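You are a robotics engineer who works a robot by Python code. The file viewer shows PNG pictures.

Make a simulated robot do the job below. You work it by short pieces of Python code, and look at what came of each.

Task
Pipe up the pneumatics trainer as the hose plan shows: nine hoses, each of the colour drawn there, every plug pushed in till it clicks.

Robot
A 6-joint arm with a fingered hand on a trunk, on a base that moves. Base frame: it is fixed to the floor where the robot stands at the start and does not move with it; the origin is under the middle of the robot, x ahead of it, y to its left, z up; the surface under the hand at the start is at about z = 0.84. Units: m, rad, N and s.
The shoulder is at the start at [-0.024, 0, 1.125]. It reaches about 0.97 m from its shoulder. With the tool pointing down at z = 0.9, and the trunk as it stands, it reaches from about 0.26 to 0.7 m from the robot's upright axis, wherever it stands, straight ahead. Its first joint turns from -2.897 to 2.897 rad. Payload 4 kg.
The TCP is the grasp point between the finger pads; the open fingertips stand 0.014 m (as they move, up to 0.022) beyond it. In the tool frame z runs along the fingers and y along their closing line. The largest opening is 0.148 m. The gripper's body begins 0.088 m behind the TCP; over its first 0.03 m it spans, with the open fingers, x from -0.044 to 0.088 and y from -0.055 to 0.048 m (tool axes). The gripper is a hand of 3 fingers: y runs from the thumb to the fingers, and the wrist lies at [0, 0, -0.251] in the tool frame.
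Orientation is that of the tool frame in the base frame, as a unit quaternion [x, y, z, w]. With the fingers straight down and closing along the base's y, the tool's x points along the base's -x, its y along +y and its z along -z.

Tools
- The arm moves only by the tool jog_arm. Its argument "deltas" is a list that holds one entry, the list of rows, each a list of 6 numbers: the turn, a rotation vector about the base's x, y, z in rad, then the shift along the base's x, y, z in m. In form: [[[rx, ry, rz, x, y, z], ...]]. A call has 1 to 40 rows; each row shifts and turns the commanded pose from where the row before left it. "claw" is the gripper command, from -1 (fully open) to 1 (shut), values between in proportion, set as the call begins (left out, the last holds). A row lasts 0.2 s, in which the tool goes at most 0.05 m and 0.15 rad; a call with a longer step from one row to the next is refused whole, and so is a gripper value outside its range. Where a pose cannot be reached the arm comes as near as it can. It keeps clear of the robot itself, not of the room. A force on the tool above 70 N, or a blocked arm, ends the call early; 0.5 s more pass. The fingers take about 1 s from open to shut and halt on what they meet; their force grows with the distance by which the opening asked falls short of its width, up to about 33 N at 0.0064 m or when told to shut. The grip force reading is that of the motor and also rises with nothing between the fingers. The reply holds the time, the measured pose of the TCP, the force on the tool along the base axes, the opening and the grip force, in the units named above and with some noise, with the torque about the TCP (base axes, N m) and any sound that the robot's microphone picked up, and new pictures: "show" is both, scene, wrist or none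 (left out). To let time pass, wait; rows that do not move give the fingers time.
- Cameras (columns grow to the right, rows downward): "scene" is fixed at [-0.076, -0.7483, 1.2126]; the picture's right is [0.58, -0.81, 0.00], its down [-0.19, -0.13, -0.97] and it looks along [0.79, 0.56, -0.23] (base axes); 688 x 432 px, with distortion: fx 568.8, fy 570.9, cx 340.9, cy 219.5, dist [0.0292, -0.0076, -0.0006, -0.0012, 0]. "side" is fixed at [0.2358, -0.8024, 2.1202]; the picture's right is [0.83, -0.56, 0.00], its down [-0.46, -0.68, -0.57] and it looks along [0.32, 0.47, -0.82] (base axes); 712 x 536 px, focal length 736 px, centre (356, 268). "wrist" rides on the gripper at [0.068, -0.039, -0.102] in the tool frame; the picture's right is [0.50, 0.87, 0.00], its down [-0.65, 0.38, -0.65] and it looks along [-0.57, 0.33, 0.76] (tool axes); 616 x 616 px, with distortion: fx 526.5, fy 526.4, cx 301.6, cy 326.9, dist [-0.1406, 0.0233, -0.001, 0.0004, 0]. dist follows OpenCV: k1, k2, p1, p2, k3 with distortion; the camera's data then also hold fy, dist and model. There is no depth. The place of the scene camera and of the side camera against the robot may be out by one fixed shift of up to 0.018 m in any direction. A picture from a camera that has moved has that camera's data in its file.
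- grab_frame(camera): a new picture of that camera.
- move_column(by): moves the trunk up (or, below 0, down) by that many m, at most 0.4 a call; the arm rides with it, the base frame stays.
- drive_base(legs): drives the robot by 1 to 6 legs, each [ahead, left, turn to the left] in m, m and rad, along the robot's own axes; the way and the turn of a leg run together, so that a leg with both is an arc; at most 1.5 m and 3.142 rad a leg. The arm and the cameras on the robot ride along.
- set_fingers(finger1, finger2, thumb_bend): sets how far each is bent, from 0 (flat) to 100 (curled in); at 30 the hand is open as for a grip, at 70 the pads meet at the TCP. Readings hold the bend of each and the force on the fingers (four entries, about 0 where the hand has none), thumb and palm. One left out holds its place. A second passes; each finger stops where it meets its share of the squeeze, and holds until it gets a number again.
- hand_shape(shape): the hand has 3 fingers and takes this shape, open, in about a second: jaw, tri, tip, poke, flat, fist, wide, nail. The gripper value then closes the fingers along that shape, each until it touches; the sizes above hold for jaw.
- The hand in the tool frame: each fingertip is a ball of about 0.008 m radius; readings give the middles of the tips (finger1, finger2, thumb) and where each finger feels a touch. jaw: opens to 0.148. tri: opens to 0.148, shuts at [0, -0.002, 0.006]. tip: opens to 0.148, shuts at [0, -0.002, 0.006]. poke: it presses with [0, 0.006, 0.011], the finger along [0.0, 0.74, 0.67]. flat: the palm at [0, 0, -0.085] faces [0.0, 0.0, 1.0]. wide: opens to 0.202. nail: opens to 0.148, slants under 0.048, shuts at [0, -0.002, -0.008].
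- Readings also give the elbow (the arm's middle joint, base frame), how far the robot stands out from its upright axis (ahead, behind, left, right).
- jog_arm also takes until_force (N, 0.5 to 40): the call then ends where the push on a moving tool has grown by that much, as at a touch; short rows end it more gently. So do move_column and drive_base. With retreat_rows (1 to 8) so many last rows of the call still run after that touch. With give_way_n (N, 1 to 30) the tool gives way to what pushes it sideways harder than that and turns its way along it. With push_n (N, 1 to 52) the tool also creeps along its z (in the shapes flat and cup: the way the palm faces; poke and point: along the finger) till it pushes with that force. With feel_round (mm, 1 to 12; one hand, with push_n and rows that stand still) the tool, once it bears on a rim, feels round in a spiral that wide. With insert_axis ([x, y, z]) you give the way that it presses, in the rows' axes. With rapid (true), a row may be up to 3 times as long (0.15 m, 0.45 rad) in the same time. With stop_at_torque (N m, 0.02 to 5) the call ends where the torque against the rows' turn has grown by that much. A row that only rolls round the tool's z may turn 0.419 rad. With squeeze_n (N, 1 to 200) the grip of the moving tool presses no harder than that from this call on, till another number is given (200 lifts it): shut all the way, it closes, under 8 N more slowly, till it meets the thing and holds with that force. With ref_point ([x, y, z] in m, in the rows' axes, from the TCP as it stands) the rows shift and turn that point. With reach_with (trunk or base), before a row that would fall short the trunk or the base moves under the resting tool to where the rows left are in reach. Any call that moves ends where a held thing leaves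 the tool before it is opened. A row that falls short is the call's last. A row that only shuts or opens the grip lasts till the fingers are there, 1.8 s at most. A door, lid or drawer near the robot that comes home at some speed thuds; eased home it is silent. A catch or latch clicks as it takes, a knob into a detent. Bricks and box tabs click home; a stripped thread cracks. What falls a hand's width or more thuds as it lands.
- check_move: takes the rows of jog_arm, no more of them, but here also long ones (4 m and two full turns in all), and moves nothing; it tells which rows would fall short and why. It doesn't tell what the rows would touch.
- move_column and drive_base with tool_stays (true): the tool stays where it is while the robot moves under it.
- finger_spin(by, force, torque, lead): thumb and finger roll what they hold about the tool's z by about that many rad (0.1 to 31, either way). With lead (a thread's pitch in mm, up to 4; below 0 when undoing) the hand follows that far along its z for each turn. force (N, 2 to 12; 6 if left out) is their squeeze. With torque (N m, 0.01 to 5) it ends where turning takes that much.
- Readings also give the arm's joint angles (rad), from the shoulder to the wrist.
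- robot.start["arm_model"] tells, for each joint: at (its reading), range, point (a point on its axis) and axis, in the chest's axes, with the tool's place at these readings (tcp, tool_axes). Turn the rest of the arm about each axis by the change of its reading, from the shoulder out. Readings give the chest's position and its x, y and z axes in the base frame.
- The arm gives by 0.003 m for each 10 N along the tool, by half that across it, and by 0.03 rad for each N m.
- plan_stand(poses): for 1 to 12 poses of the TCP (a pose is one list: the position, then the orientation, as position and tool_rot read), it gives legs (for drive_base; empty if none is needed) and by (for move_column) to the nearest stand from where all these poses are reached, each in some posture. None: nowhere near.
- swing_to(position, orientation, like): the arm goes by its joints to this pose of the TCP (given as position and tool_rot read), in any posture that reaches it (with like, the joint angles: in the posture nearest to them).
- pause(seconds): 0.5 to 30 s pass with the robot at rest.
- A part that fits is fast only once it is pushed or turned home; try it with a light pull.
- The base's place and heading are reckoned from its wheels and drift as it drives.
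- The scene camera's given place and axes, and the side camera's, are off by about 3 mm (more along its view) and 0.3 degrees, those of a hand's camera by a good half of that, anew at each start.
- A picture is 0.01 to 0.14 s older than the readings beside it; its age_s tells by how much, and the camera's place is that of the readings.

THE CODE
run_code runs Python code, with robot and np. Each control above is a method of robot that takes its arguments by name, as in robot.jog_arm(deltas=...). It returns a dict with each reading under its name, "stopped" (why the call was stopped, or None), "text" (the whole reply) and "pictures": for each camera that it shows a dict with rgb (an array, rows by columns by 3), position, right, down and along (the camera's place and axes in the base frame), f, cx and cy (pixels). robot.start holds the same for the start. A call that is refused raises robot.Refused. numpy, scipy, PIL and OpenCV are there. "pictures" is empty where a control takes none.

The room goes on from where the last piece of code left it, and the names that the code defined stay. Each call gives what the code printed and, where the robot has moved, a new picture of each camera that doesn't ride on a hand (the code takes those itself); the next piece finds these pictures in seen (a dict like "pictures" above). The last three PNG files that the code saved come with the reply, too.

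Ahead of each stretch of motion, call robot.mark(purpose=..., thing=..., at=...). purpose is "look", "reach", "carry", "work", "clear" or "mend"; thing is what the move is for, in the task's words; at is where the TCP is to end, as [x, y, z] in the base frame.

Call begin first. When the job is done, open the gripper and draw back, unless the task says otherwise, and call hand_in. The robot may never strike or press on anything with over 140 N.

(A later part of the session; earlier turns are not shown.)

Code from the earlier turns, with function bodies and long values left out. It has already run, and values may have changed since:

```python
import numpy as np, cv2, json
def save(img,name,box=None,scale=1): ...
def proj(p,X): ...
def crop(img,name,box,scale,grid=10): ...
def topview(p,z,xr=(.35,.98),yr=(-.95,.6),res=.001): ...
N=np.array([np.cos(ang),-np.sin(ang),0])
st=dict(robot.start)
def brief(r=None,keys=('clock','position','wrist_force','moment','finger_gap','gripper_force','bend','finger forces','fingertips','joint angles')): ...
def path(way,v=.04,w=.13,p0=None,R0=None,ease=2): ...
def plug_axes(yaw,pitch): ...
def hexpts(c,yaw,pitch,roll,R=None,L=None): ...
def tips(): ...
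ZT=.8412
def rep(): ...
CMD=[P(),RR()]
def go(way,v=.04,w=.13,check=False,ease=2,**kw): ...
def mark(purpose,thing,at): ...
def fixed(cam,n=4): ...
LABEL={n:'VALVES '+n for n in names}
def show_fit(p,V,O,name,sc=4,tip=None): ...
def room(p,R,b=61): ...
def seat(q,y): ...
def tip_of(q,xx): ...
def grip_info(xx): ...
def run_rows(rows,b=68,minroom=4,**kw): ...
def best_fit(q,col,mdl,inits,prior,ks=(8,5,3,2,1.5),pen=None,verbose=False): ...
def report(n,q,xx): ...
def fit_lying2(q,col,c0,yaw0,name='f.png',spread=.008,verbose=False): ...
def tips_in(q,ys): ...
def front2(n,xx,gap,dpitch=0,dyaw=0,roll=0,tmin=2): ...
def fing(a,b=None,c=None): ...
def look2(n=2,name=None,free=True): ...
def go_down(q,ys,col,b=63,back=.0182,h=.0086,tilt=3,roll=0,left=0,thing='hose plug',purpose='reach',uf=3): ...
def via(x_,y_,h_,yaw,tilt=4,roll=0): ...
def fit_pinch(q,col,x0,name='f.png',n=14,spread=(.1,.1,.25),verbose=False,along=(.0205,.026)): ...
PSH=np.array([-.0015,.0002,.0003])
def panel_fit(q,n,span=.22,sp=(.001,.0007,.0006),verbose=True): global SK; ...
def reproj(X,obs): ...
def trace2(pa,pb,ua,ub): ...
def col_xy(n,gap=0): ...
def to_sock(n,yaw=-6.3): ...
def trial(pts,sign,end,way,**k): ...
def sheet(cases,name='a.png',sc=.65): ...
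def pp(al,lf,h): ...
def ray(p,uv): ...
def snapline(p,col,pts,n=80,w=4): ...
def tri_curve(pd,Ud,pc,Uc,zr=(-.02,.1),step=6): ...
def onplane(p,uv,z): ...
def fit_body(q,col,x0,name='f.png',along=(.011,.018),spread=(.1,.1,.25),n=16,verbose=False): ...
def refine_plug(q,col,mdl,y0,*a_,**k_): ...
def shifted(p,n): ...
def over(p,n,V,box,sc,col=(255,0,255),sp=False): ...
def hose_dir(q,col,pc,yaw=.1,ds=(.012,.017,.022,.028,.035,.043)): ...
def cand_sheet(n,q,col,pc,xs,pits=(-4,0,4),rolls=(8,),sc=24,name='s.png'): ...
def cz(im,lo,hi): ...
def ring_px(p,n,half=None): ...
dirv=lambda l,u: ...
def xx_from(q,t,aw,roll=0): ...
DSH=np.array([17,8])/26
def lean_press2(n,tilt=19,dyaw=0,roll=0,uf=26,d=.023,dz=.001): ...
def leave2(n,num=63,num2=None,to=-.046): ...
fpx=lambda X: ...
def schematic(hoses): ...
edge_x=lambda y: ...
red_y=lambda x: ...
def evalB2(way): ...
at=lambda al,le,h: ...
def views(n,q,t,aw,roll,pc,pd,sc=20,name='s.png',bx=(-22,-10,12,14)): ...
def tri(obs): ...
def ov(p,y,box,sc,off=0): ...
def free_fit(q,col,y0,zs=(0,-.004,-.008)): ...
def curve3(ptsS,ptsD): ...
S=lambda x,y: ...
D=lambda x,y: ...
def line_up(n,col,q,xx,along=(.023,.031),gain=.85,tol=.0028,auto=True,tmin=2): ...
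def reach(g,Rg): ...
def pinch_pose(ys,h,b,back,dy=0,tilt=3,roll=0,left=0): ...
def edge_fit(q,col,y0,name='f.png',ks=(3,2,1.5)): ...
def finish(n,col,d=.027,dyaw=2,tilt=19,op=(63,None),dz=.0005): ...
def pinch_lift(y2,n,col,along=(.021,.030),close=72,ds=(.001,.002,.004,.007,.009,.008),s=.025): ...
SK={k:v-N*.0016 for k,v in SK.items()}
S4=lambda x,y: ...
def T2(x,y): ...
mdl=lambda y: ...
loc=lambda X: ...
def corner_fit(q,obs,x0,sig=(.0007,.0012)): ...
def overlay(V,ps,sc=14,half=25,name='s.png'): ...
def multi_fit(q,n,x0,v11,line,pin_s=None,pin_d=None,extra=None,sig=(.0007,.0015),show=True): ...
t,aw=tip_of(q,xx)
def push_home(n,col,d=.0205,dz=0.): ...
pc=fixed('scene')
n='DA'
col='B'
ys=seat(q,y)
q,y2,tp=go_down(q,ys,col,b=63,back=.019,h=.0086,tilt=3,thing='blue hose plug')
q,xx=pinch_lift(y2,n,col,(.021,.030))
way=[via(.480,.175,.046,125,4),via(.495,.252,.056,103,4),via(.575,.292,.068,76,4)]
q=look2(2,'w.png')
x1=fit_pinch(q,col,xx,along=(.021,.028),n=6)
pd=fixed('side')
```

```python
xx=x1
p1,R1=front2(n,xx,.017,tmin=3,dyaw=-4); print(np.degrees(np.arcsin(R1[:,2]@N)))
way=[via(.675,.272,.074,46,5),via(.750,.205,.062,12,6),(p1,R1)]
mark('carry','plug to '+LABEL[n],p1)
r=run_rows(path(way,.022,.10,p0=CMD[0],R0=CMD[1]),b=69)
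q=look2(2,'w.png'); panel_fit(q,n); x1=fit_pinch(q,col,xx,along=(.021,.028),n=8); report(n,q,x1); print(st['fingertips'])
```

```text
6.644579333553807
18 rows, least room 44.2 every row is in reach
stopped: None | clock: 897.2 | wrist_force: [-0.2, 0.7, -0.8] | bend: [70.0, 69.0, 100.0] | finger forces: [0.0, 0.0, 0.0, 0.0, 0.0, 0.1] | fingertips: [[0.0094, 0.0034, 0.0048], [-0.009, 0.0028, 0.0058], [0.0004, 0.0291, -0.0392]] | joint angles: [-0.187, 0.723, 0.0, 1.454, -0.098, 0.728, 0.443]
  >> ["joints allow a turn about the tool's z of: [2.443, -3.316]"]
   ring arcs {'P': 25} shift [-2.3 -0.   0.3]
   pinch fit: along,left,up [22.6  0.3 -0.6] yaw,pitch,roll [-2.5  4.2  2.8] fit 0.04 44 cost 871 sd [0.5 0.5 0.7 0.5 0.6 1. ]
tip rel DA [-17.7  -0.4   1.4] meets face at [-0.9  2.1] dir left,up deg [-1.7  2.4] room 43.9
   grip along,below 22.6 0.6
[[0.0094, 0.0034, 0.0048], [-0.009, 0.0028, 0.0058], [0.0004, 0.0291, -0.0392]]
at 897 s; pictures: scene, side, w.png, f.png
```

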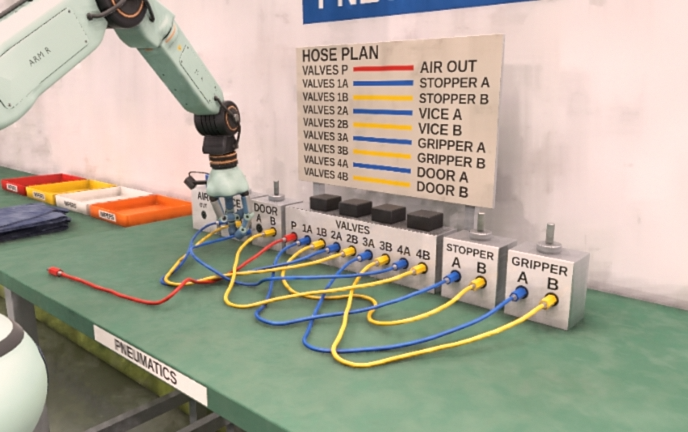

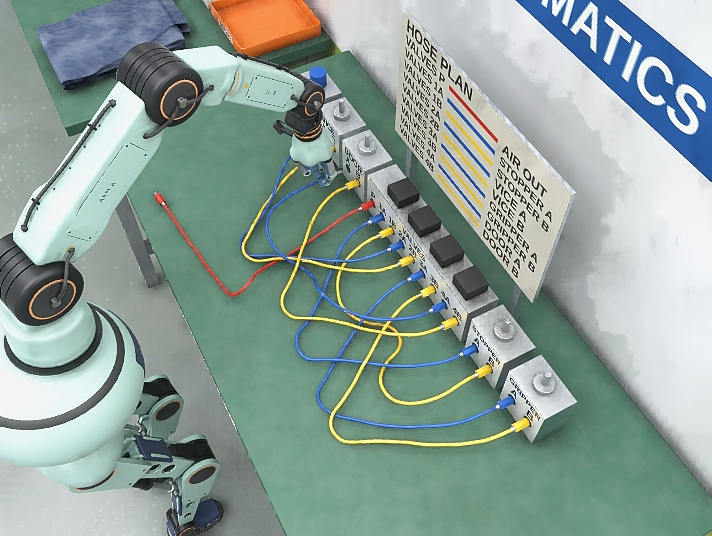

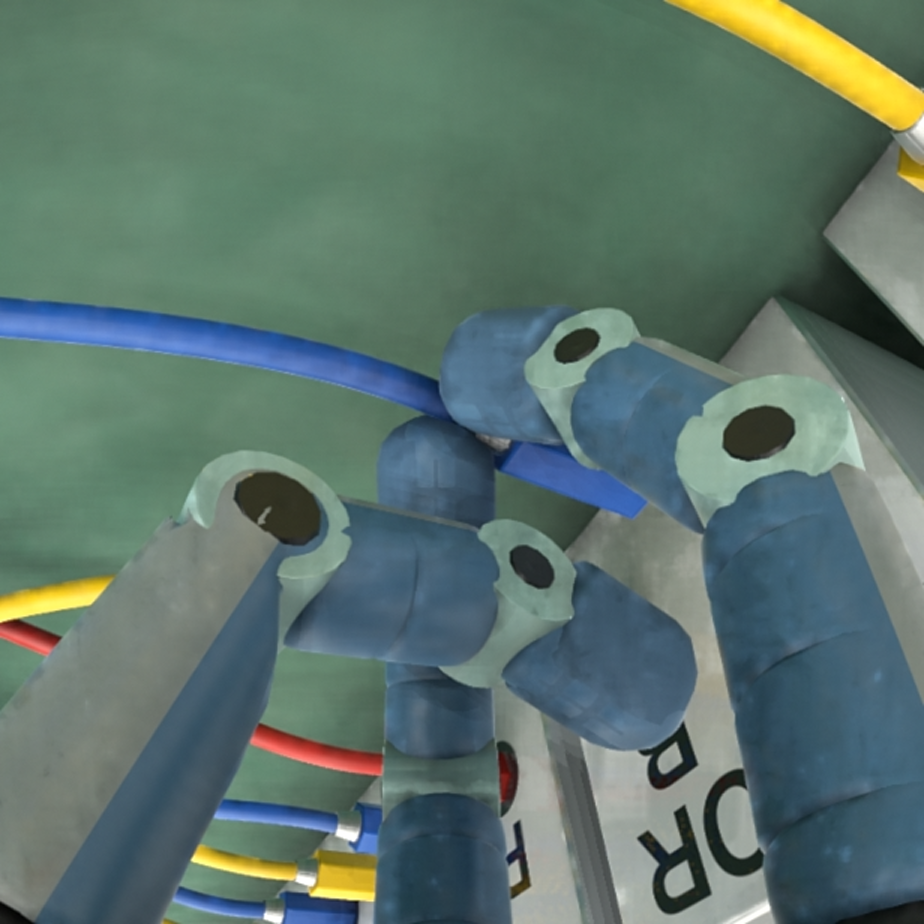

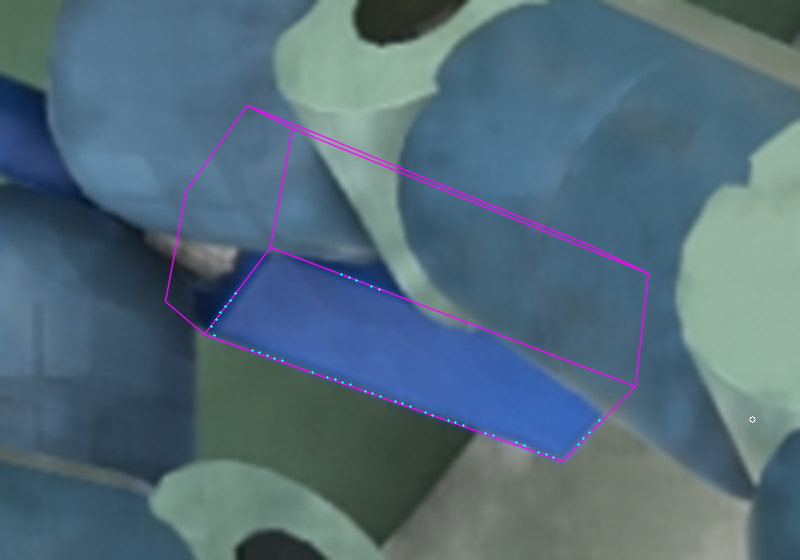

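```python
print(PSH); PSH=np.array([-.0028,.0002,-.0002]); xx=x1; panel_fit(q,n)
q,xx,dep=line_up(n,col,q,xx,along=(.021,.026),gain=.8,auto=False,tmin=3)
pc=fixed('scene',6); pd=fixed('side',6); t,aw=tip_of(q,xx); V=views(n,q,t,aw,xx[5],pc,pd,sc=18,bx=(-28,-12,10,14))
```

```text
[-0.0015  0.0002  0.0003]
   ring arcs {'P': 27} shift [-2.4  0.1  0.4]
   room (np.float64(29.2), 24)
   ring arcs {'DA': 5, '1B': 5} shift [-3.3 -0.6 -0.1]
no plug in hand
Traceback (most recent call last):
  File "code426", line 2, in <module>
    q,xx,dep=line_up(n,col,q,xx,along=(.021,.026),gain=.8,auto=False,tmin=3)
             ~~~~~~~^^^^^^^^^^^^^^^^^^^^^^^^^^^^^^^^^^^^^^^^^^^^^^^^^^^^^^^^
  File "code339", line 4, in line_up
    q=look2(2,'w.png'); panel_fit(q,n); x1=fit_pinch(q,col,xx,along=along,n=5,spread=(.05,.05,.1)); report(n,q,x1); t=rel(tip_of(q,x1)[0],n)
                                                                                                    ~~~~~~^^^^^^^^
  File "code117", line 19, in report
    t,aw=tip_of(q,xx); t=rel(t,n); al=np.array([aw@N,aw@Lf,aw[2]])
         ~~~~~~^^^^^^
  File "code64", line 3, in tip_of
    a=plug_axes(np.pi/2+xx[3],xx[4])[0]; return q['T']+q['Rt']@(xx[:3]+.03*a),q['Rt']@a
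                        ~~^^^
TypeError: 'NoneType' object is not subscriptable
at 899 s; pictures: scene, side, w.png, f.png
```

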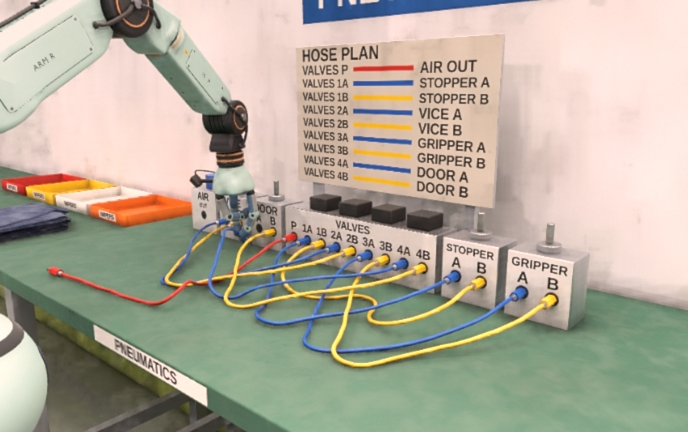

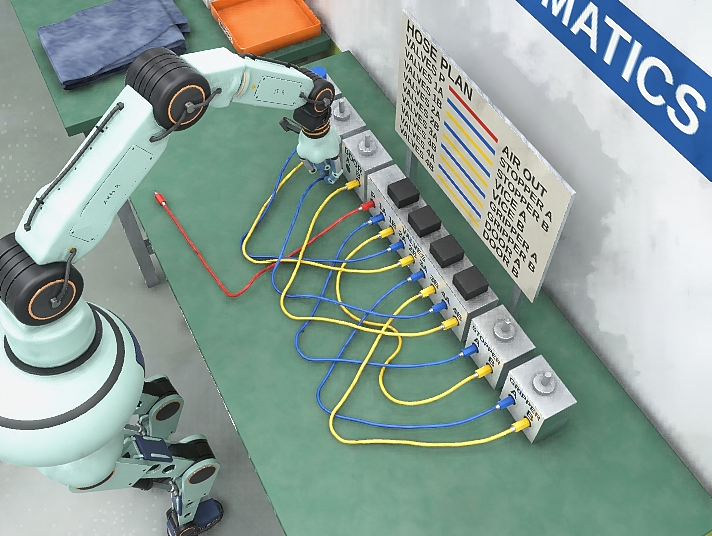

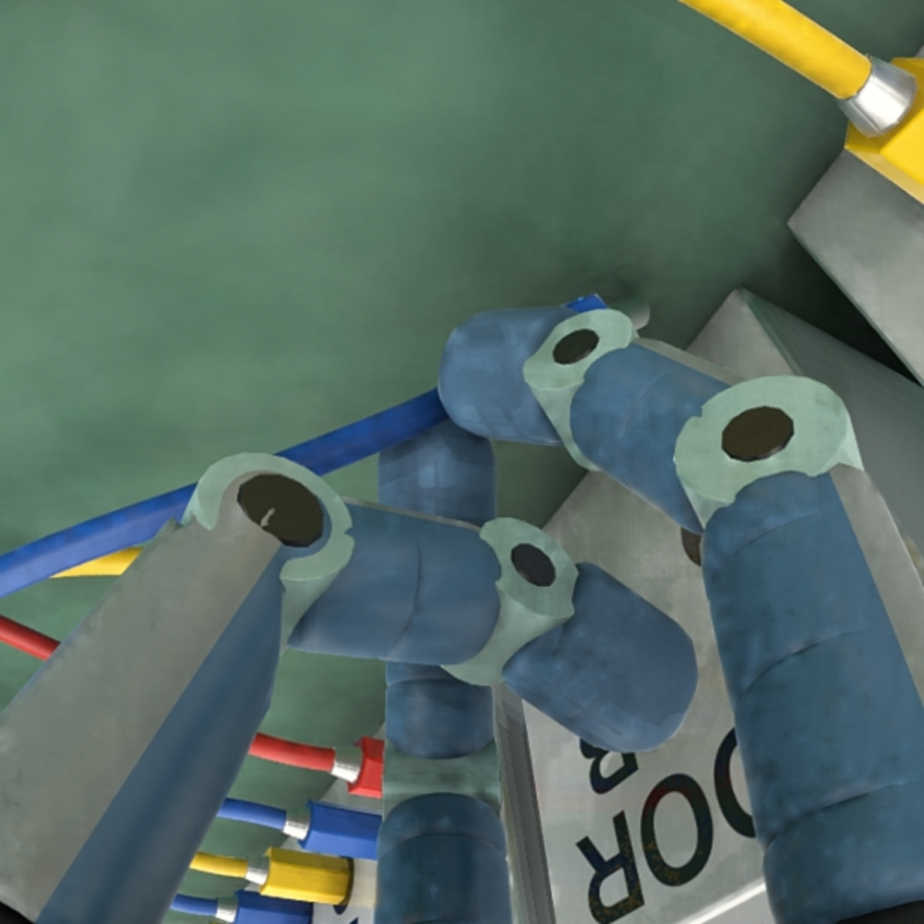

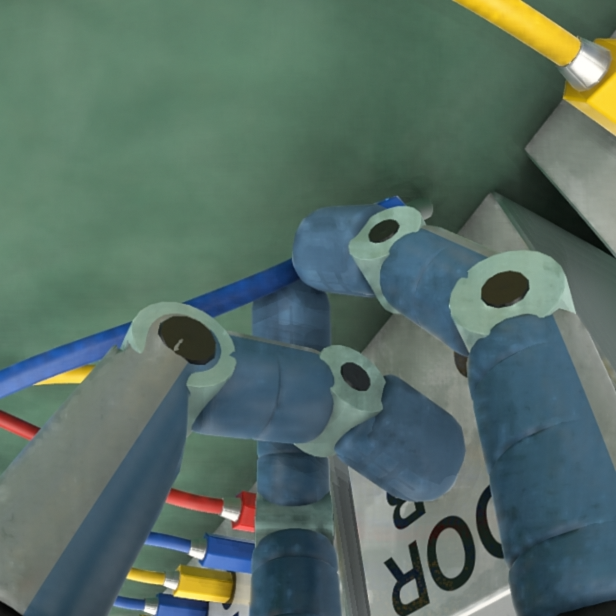

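```python
q=look2(3); pc=fixed('scene',6); pd=fixed('side',6)
save(np.hstack([crop(pc['rgb'],None,(200,205,280,275),9,5)[:630],crop(pd['rgb'],None,(285,150,365,220),9,5)[:630]]),'s.png')
save(crop(q['rgb'],None,(200,170,460,370),4,10),'d.png'); print(st['fingertips'],st['finger forces'],st['bend']); rep()
```

```text
[[0.0074, 0.0031, 0.0048], [-0.0086, 0.0033, 0.0047], [-0.0005, 0.0291, -0.0381]] [0.1, 0.0, 0.1, 0.0, 0.1, 0.1] [70.0, 69.0, 100.0]
   tips rel [-58.2  -1.9   2.2] thumb [-36.1  -2.9  47.1] F(N,L,Z) [-0.2  0.1  0.5]
at 899 s; pictures: s.png, d.png
```

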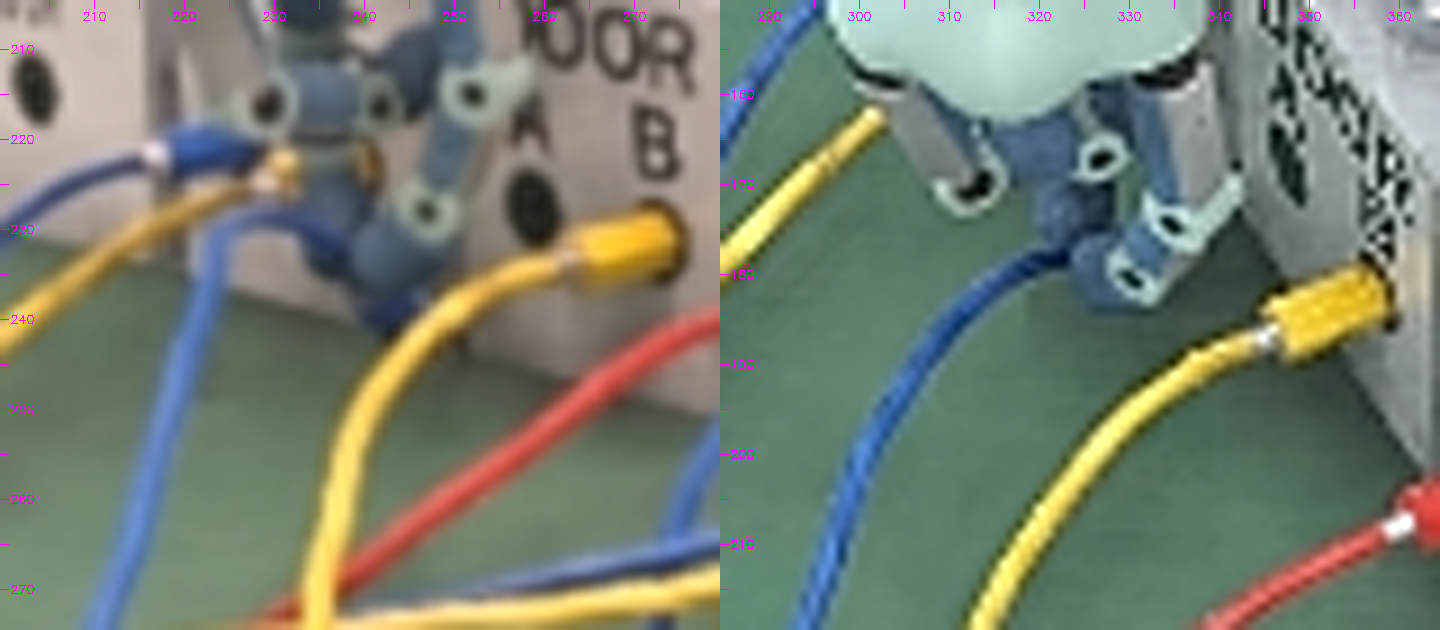

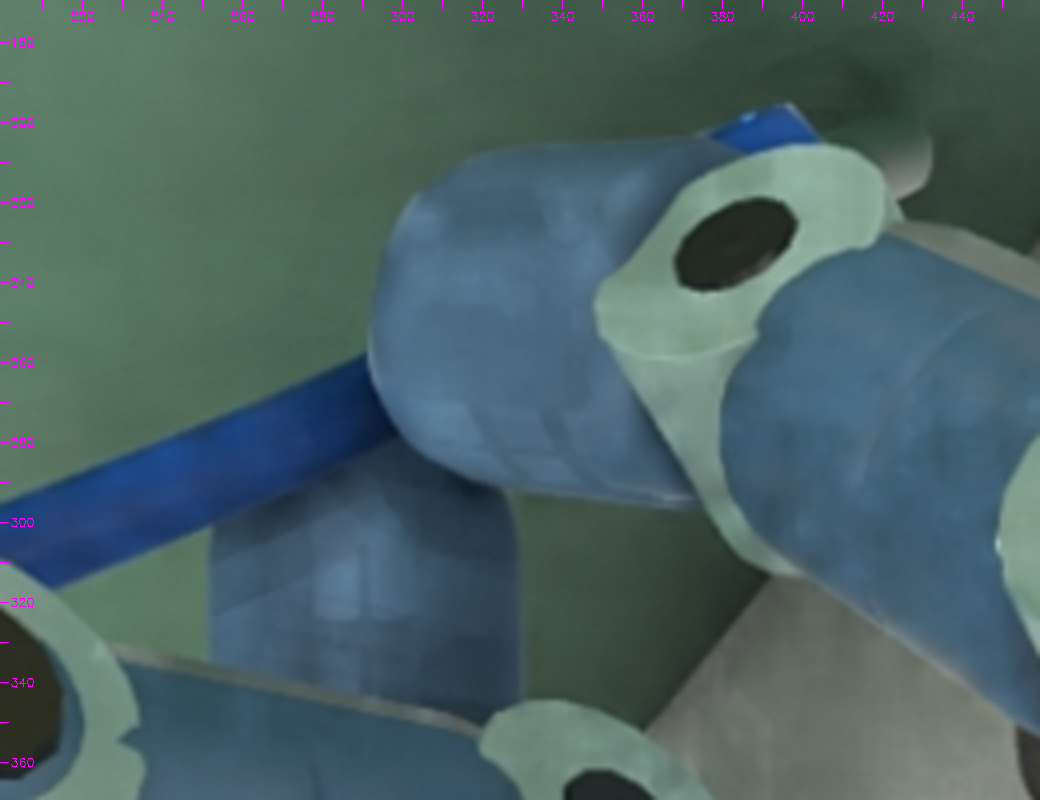

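```python
save(np.hstack([crop(pc['rgb'],None,(180,210,320,320),6,10)[:660],crop(pd['rgb'],None,(255,165,385,320),4.26,10)[:660]]),'s.png')
```

```text
at 899 s; pictures: s.png
```

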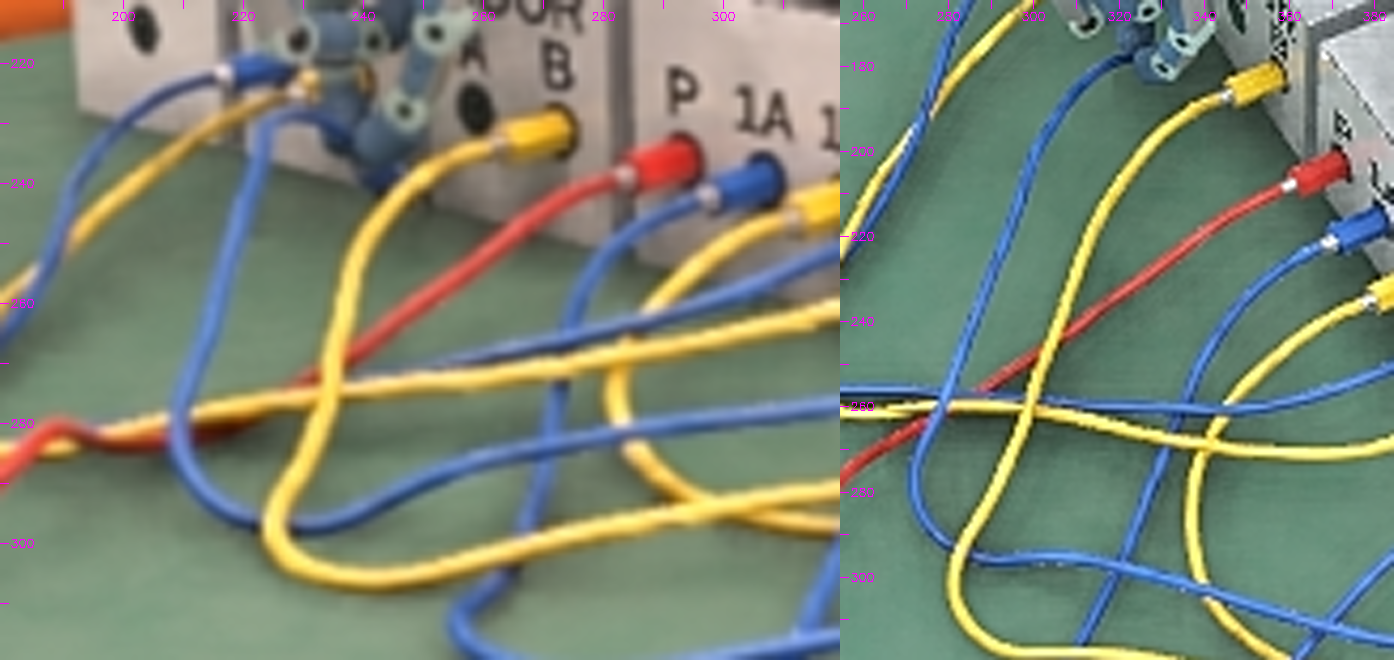

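```python
S=np.array([(237,233),(233,230),(229,228.6),(225,229.7),(223,234),(221,243),(218,255),(214,267),(210,278),(209.5,285),(212,291),(218,295.5),(225,297),(233,296.8),(243,293),(255,287),(270,284),(290,281),(320,277)],float)
D=np.array([(322,178),(317,180),(311,185),(305,192),(300,201),(296,213),(291,228),(285,245),(279,260),(274,270),(272.5,279),(274,287),(280,293),(290,296),(305,295.5),(320,297.5),(340,303),(360,308.5),(384,314)],float)
dens=lambda A: np.concatenate([np.linspace(A[i],A[i+1],30,endpoint=False) for i in range(len(A)-1)])
Dd=dens(D)-DSH; out=[]
for s_ in S:
    zs=np.linspace(.842,.93,300); X=np.array([onplane(pc,s_,z) for z in zs]); U=proj(pd,X); dd=np.linalg.norm(U[:,None]-Dd[None],axis=2).min(1)
    loc_=[i for i in range(1,299) if dd[i]<=dd[i-1] and dd[i]<=dd[i+1] and dd[i]<1.5]
    print(s_,[(X[i]-[0,0,ZT]).round(3).tolist() for i in loc_][:4])
print(tips().round(3))
```

```text
[237. 233.] [[0.808, 0.155, 0.044]]
[233. 230.] [[0.791, 0.149, 0.056]]
[229.  228.6] [[0.768, 0.136, 0.066]]
[225.  229.7] [[0.743, 0.123, 0.07]]
[223. 234.] [[0.735, 0.121, 0.063], [0.72, 0.104, 0.069], [0.716, 0.1, 0.07], [0.712, 0.095, 0.072]]
[221. 243.] [[0.749, 0.143, 0.037], [0.746, 0.14, 0.038], [0.731, 0.124, 0.044], [0.729, 0.122, 0.045]]
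[218. 255.] [[0.761, 0.168, 0.003], [0.759, 0.166, 0.003], [0.744, 0.15, 0.01], [0.742, 0.147, 0.011]]
[214. 267.] [[0.7, 0.115, 0.001], [0.699, 0.113, 0.002], [0.698, 0.112, 0.002], [0.697, 0.11, 0.003]]
[210. 278.] [[0.646, 0.067, 0.002], [0.645, 0.066, 0.003], [0.644, 0.064, 0.003], [0.643, 0.063, 0.004]]
[209.5 285. ] [[0.584, -0.002, 0.02]]
[212. 291.] [[0.58, -0.012, 0.012]]
[218.  295.5] [[0.582, -0.024, 0.006]]
[225. 297.] [[0.588, -0.035, 0.003]]
[233.  296.8] [[0.596, -0.047, 0.004]]
[243. 293.] [[0.609, -0.059, 0.01]]
[255. 287.] [[0.622, -0.076, 0.021]]
[270. 284.] [[0.639, -0.096, 0.025]]
[290. 281.] [[0.658, -0.127, 0.031]]
[320. 277.] [[0.686, -0.172, 0.039]]
[[0.813 0.162 0.887]
 [0.811 0.146 0.887]
 [0.834 0.15  0.932]]
at 899 s; pictures: none, as the robot has not moved
```

```python
g,Rg=via(.802,.168,.0105,2,4); print(room(g,Rg,69))
way=[via(.805,.166,.036,-2,4),(g,Rg)]
mark('mend','blue hose plug',g)
r=go(way,v=.006,w=.05,until_force=3,ease=1); brief(keys=('clock','wrist_force','bend','finger forces','fingertips')); print((tips()[:2]-[0,0,ZT]).round(4))
q=look2(2,'w.png',free=False); pc=fixed('scene',4); pd=fixed('side',4)
save(np.hstack([crop(pc['rgb'],None,(180,210,320,320),6,10)[:660],crop(pd['rgb'],None,(255,165,385,320),4.26,10)[:660]]),'s.png')
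```

```text
(np.float64(36.8), 36)
stopped: None | clock: 901.4 | wrist_force: [0.7, 0.7, 1.3] | bend: [71.0, 70.0, 100.0] | finger forces: [0.7, 0.0, 0.0, 0.1, 0.0, 0.0] | fingertips: [[0.0066, 0.0023, 0.0045], [-0.009, 0.0016, 0.0052], [-0.0002, 0.0287, -0.0385]]
  >> ['touch: [[0.004, 0.0093, 0.0048], -, -]', "joints allow a turn about the tool's z of: [2.793, -3.142]"]
[[0.7986 0.1746 0.0103]
 [0.7984 0.159  0.0097]]
at 902 s; pictures: scene, side, w.png, s.png
```

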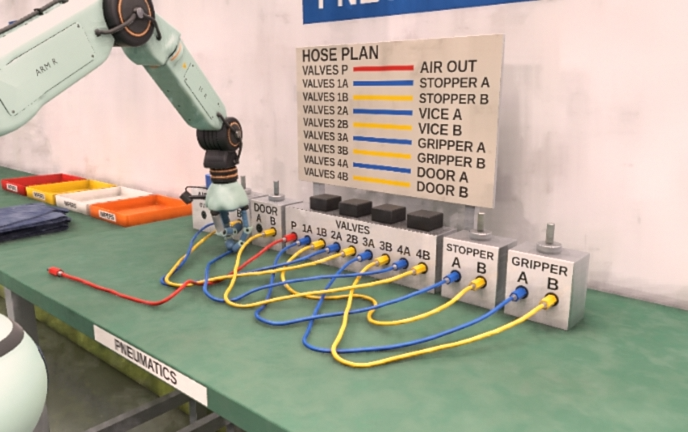

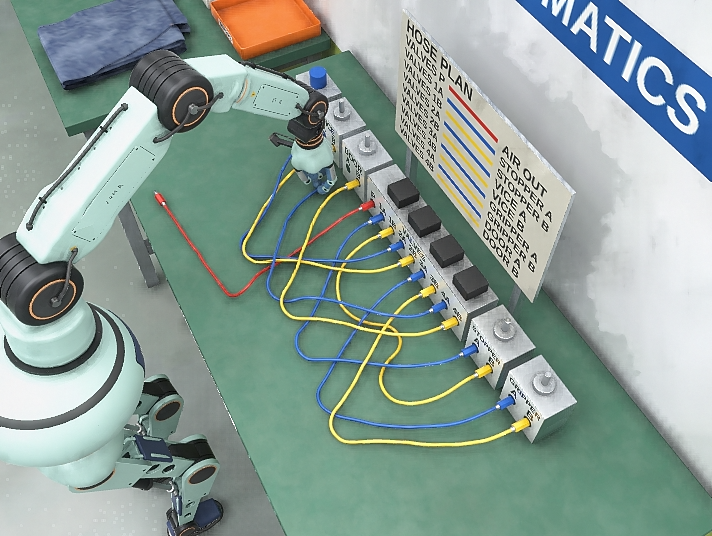

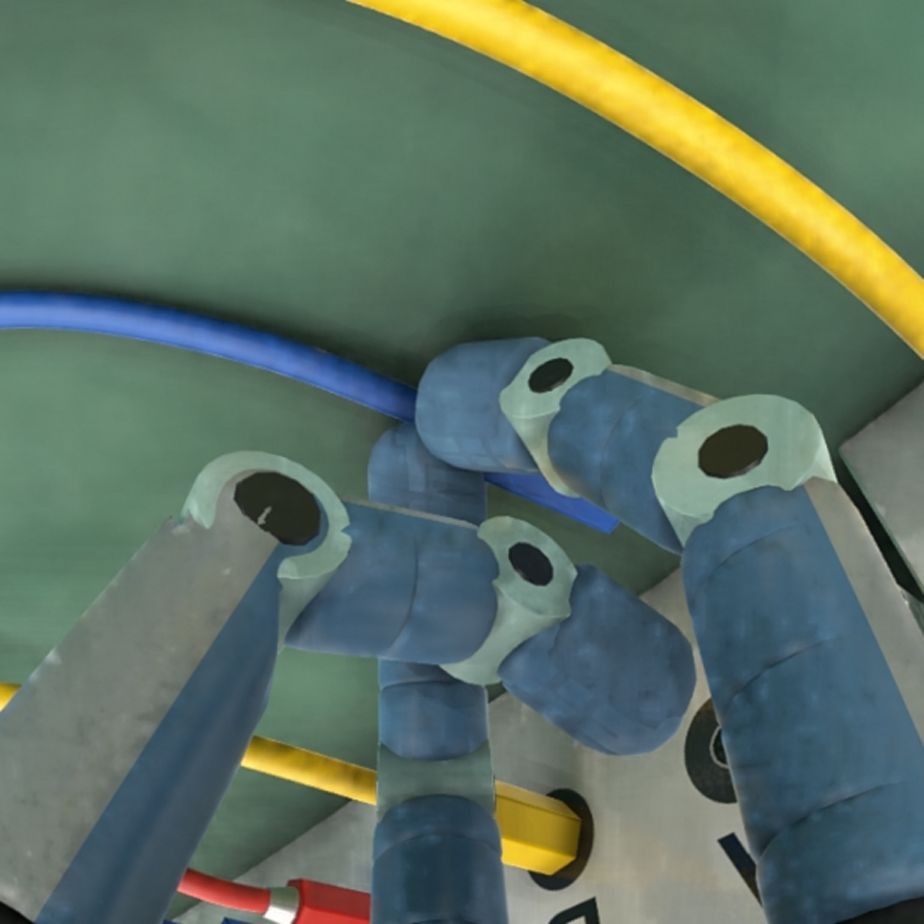

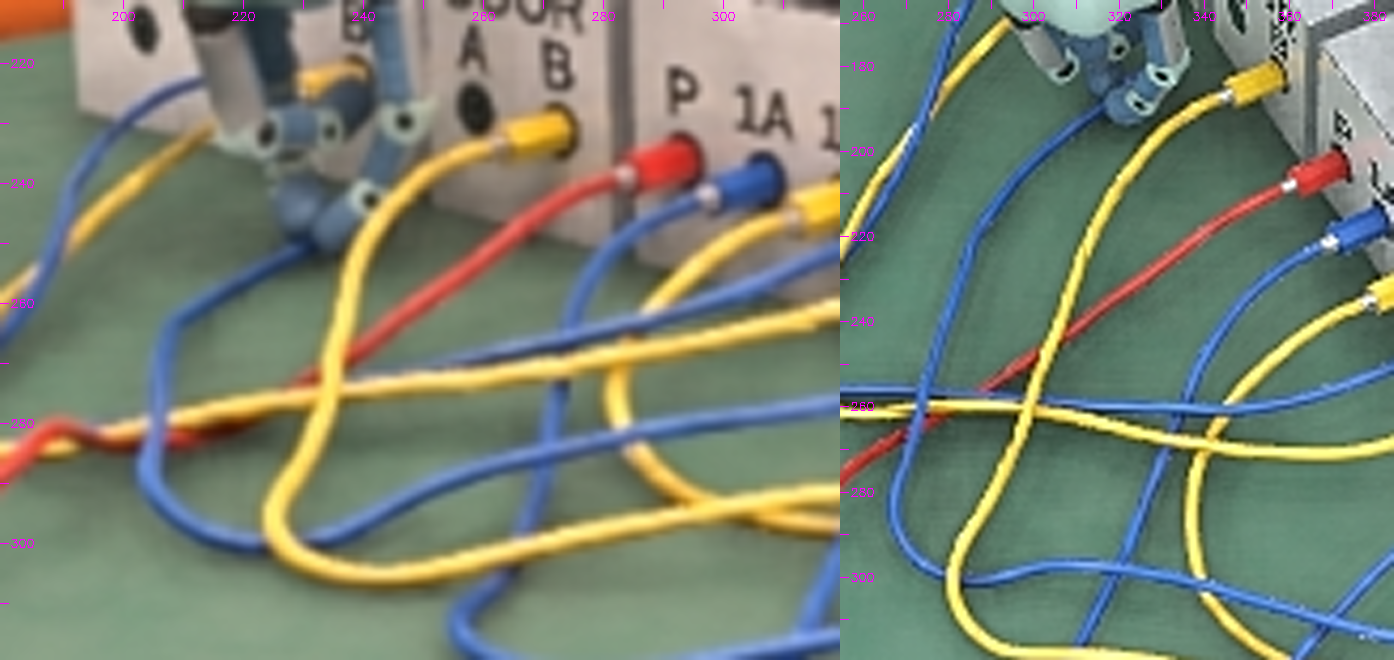

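```python
fing(64); print(st['fingertips'])
q=look2(3,'w.png'); y=fit_lying2(q,col,np.array([.823,.168,ZT+.008]),np.radians(2),spread=.006); ys=seat(q,y); tp=tips_in(q,ys)
```

```text
[[0.0173, 0.0102, 0.0063], [-0.0169, 0.0092, 0.0053], [-0.0002, 0.0287, -0.0385]]
plug [0.8191 0.1745 0.8498] height 8.6 yaw,pitch,roll [ -9.2 -13.4  -3.8] fit 0.13 11 cost 2396
   seated [0.8181 0.1754 0.8514] axis height 10.2
   tips (along,left,height) [[-12.5, 8.1, 9.0], [-7.1, -25.7, 10.1]]
at 903 s; pictures: scene, side, w.png, f.png
```

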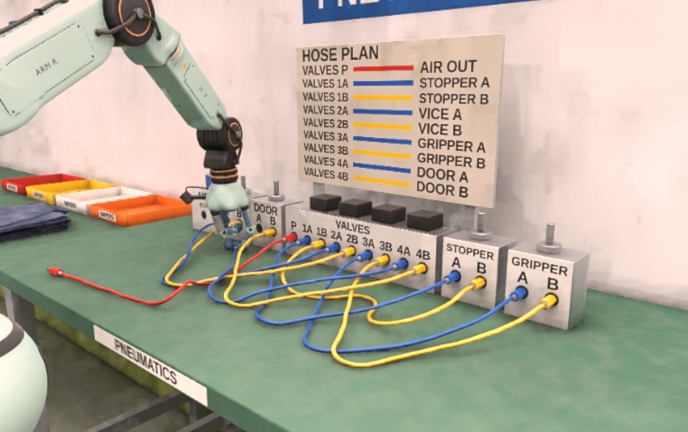

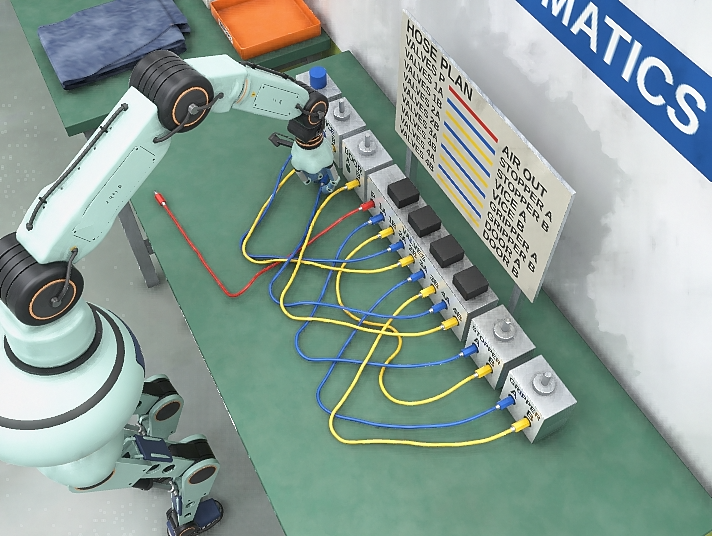

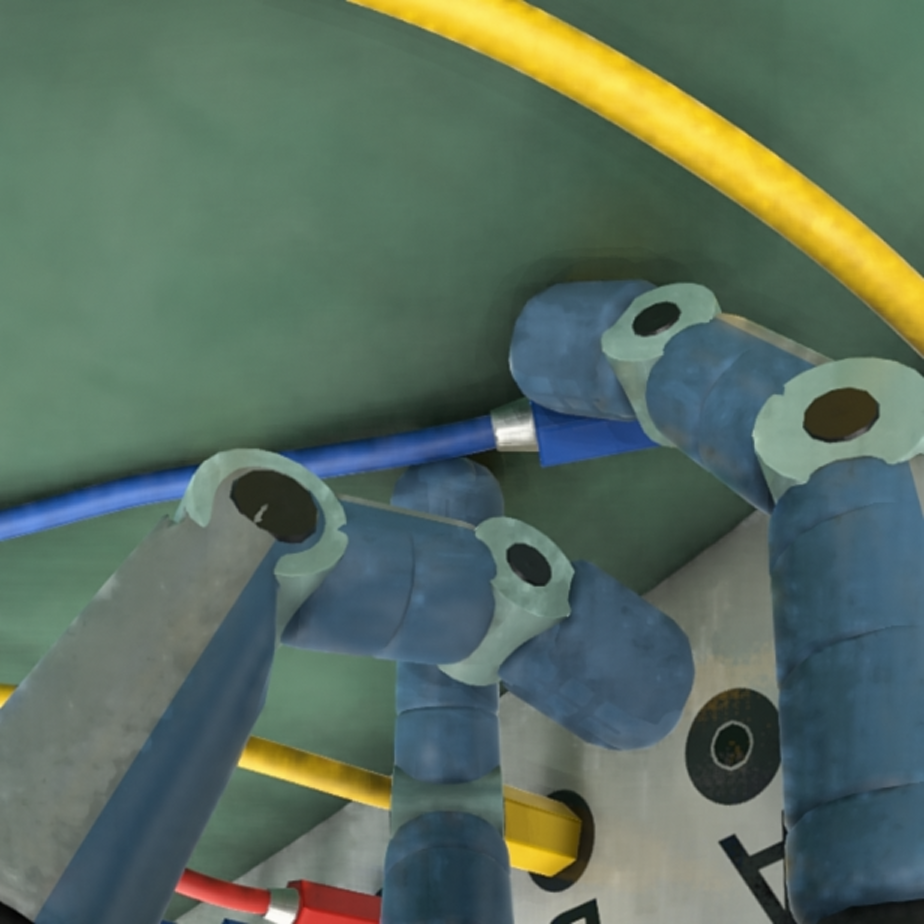

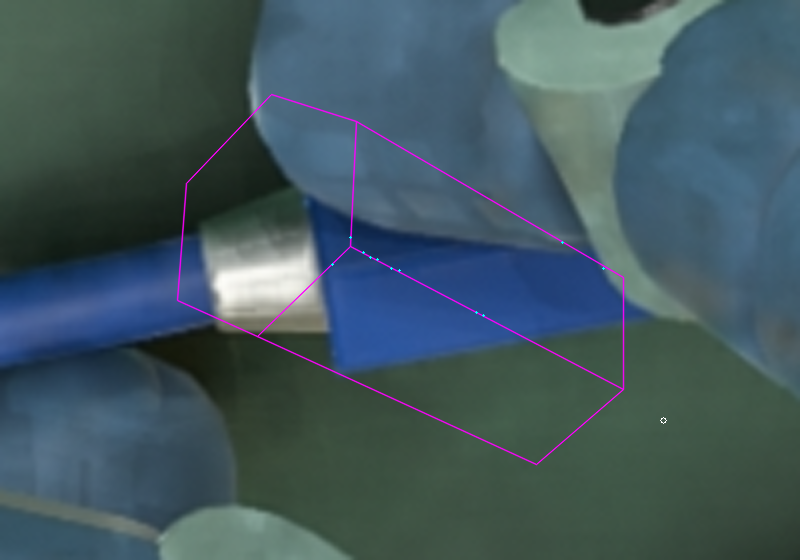

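```python
Xc=onplane(q,(343,283.5),ZT+.0078); Xh=onplane(q,(270,301),ZT+.006); d=Xc-Xh; yaw0=np.arctan2(d[1],d[0]); print(Xc,np.degrees(yaw0))
y=fit_lying2(q,col,Xc+plug_axes(yaw0,0)[0]*.018,yaw0,spread=.003); ys=seat(q,y); tp=tips_in(q,ys)
for dy in (0,-10,-20,-30):
    g,Rg=pinch_pose(ys,.0086,64,.019,dy,3); print(dy,room(g,Rg,64),(g-CMD[0]).round(4))
pd=fixed('side'); pc=fixed('scene')
```

```text
[0.8102 0.1711 0.849 ] 50.58272914344035
plug [0.8267 0.1796 0.8449] height 3.7 yaw,pitch,roll [ 39.6  -3.  -10.7] fit 0.06 48 cost 1206
   seated [0.8235 0.1819 0.8495] axis height 8.3
   tips (along,left,height) [[-10.5, 13.2, 9.0], [-32.3, -13.1, 10.1]]
0 (np.float64(16.4), 19) [ 0.0028 -0.005  -0.0007]
-10 (np.float64(20.6), 19) [ 0.0018 -0.0036 -0.0007]
-20 (np.float64(25.7), 19) [ 0.0011 -0.002  -0.0007]
-30 (np.float64(31.8), 19) [ 0.0007 -0.0004 -0.0007]
at 903 s; pictures: f.png
```

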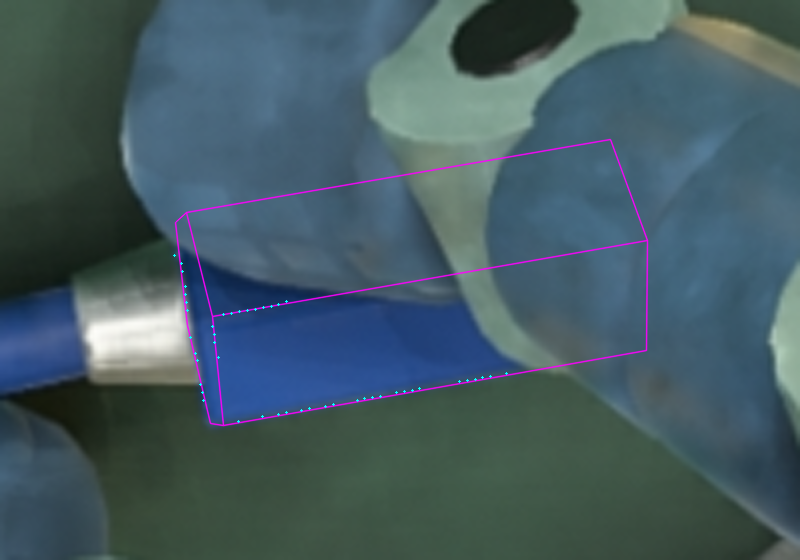

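```python
g,Rg=pinch_pose(ys,.0084,64,.0195,-10,3,0,-.0005); off=(CMD[0]-q['B'])*.5
mark('mend','blue hose plug',g)
go([(g+off,Rg)],v=.004,w=.10,ease=1); brief(keys=('clock','wrist_force','finger forces','fingertips'))
q=look2(3,'w.png'); y=fit_lying2(q,col,ys[:3],ys[3],spread=.004); y2=seat(q,y); tp=tips_in(q,y2)
```

```text
stopped: None | clock: 904.8 | wrist_force: [-0.6, 0.0, 1.0] | finger forces: [0.0, 0.0, 0.0, 0.0, 0.1, 0.0] | fingertips: [[0.0173, 0.0102, 0.0063], [-0.0169, 0.0092, 0.0053], [-0.0002, 0.0287, -0.0385]]
  >> ["joints allow a turn about the tool's z of: [3.316, -2.618]"]
plug [0.8324 0.1818 0.8411] height -0.1 yaw,pitch,roll [53.1  7.4 -0.4] fit 0.1 111 cost 1437
   seated [0.8246 0.1834 0.8499] axis height 8.7
   tips (along,left,height) [[-12.4, 18.9, 7.9], [-27.0, -12.0, 9.0]]
at 905 s; pictures: scene, side, w.png, f.png
```

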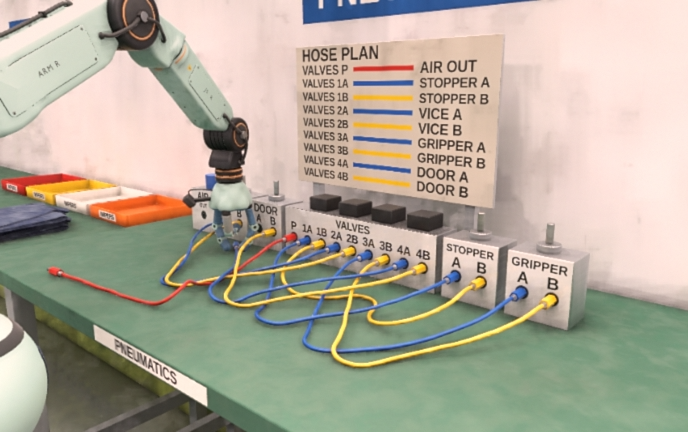

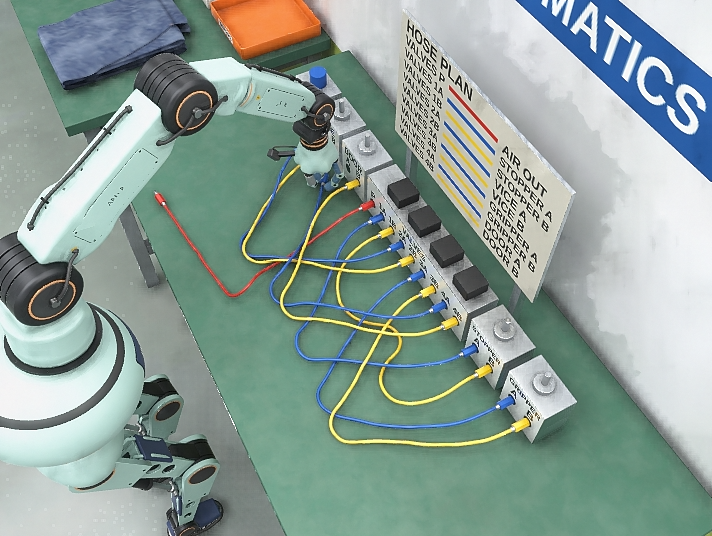

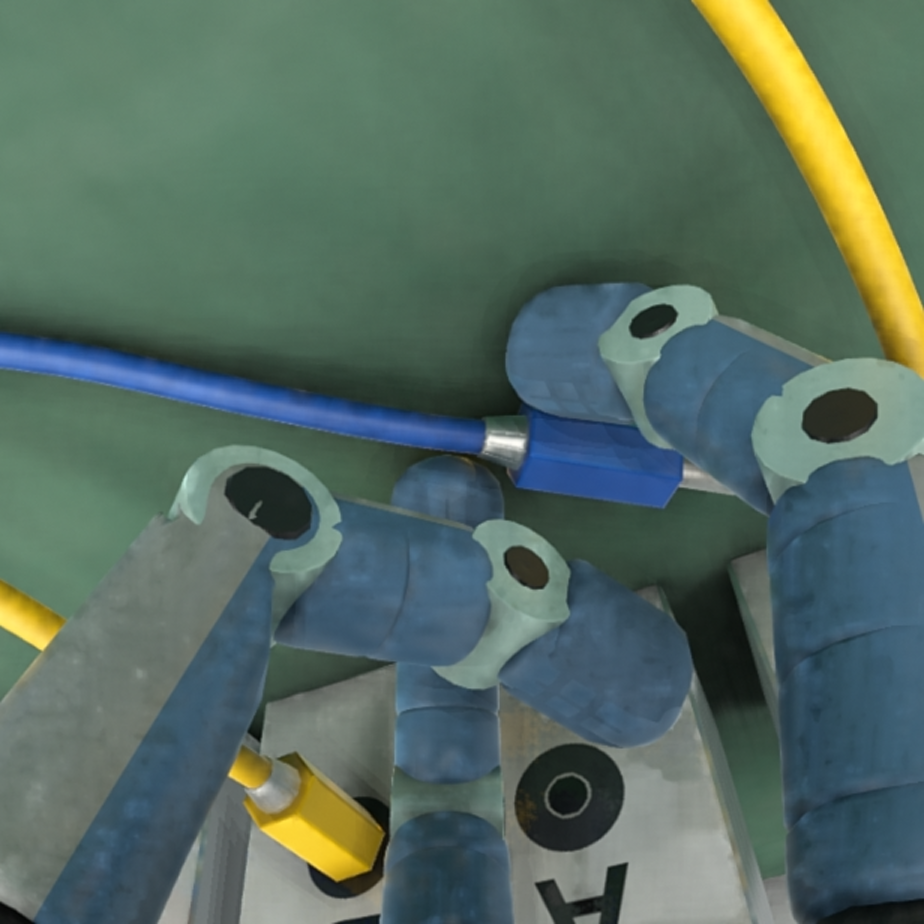

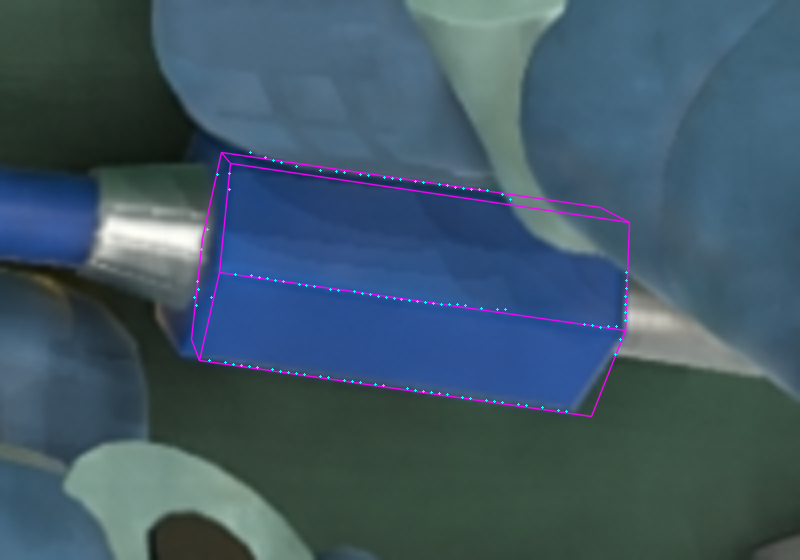

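```python
mdl=lambda y: hexpts(y[:3],y[3],y[4],y[5])
res=[]
for ro in (0,.15,-.15,.3):
    y0=np.r_[y2[:2],ZT+.0082,np.radians(50),-.04,ro]
    b=best_fit(q,col,mdl,[y0],lambda y:np.tile([(y[2]-y0[2])/.001*.13,(y[4]+.04)/.03*.13],9),ks=(6,4,3,2,1.5))
    if b is not None: res.append((len(b[1][1])/(.1+b[1][2]),b[1]))
y,O,md,sd=max(res,key=lambda t:t[0])[1]; show_fit(q,mdl(y),O,'f.png'); print(y[:3],np.degrees(y[3:]).round(1),md,len(O)); y2=seat(q,y); tp=tips_in(q,y2)
for dy in (-8,-12,-16):
    g,Rg=pinch_pose(y2,.0084,64,.0195,dy,3,0,-.002); print(dy,room(g,Rg,64),(g-q['B']).round(4))
```

```text
[0.8324 0.1817 0.8411] [52.6  6.8 -0.3] 0.09837154555879603 115
   seated [0.8247 0.1833 0.8498] axis height 8.6
   tips (along,left,height) [[-12.6, 18.9, 7.9], [-27.0, -12.1, 9.0]]
-8 (np.float64(8.9), 19) [ 0.006  -0.0049  0.0003]
-12 (np.float64(10.2), 19) [ 0.0055 -0.0044  0.0003]
-16 (np.float64(11.7), 19) [ 0.0051 -0.0039  0.0003]
at 905 s; pictures: f.png
```

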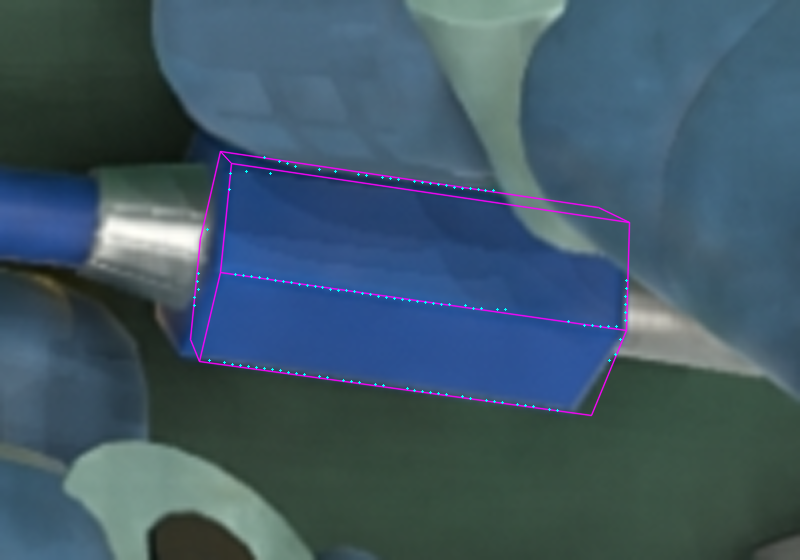

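```python
Xc=onplane(q,(336.8,294),ZT+.0080); Xp=onplane(q,(460,317.5),ZT+.0072); d=Xp-Xc; yaw0=np.arctan2(d[1],d[0]); print(Xc,Xp,np.linalg.norm(d),np.degrees(yaw0))
y2=np.r_[Xc+plug_axes(yaw0,0)[0]*.0180,yaw0,-.02,0]; show_fit(q,mdl(y2),O,'f.png'); tp=tips_in(q,y2)
for dy in (-8,-12,-16):
    g,Rg=pinch_pose(y2,.0084,64,.0195,dy,3,0,-.002); print(dy,room(g,Rg,64),(g-q['B']).round(4))
```

```text
[0.8126 0.1711 0.8492] [0.8388 0.1958 0.8484] 0.03601170591281682 43.224964323645054
   tips (along,left,height) [[-16.3, 17.3, 7.9], [-25.5, -15.7, 9.0]]
-8 (np.float64(14.0), 19) [ 0.0034 -0.0017  0.0003]
-12 (np.float64(15.7), 19) [ 0.003  -0.0011  0.0003]
-16 (np.float64(17.6), 19) [ 0.0027 -0.0005  0.0003]
at 905 s; pictures: f.png
```

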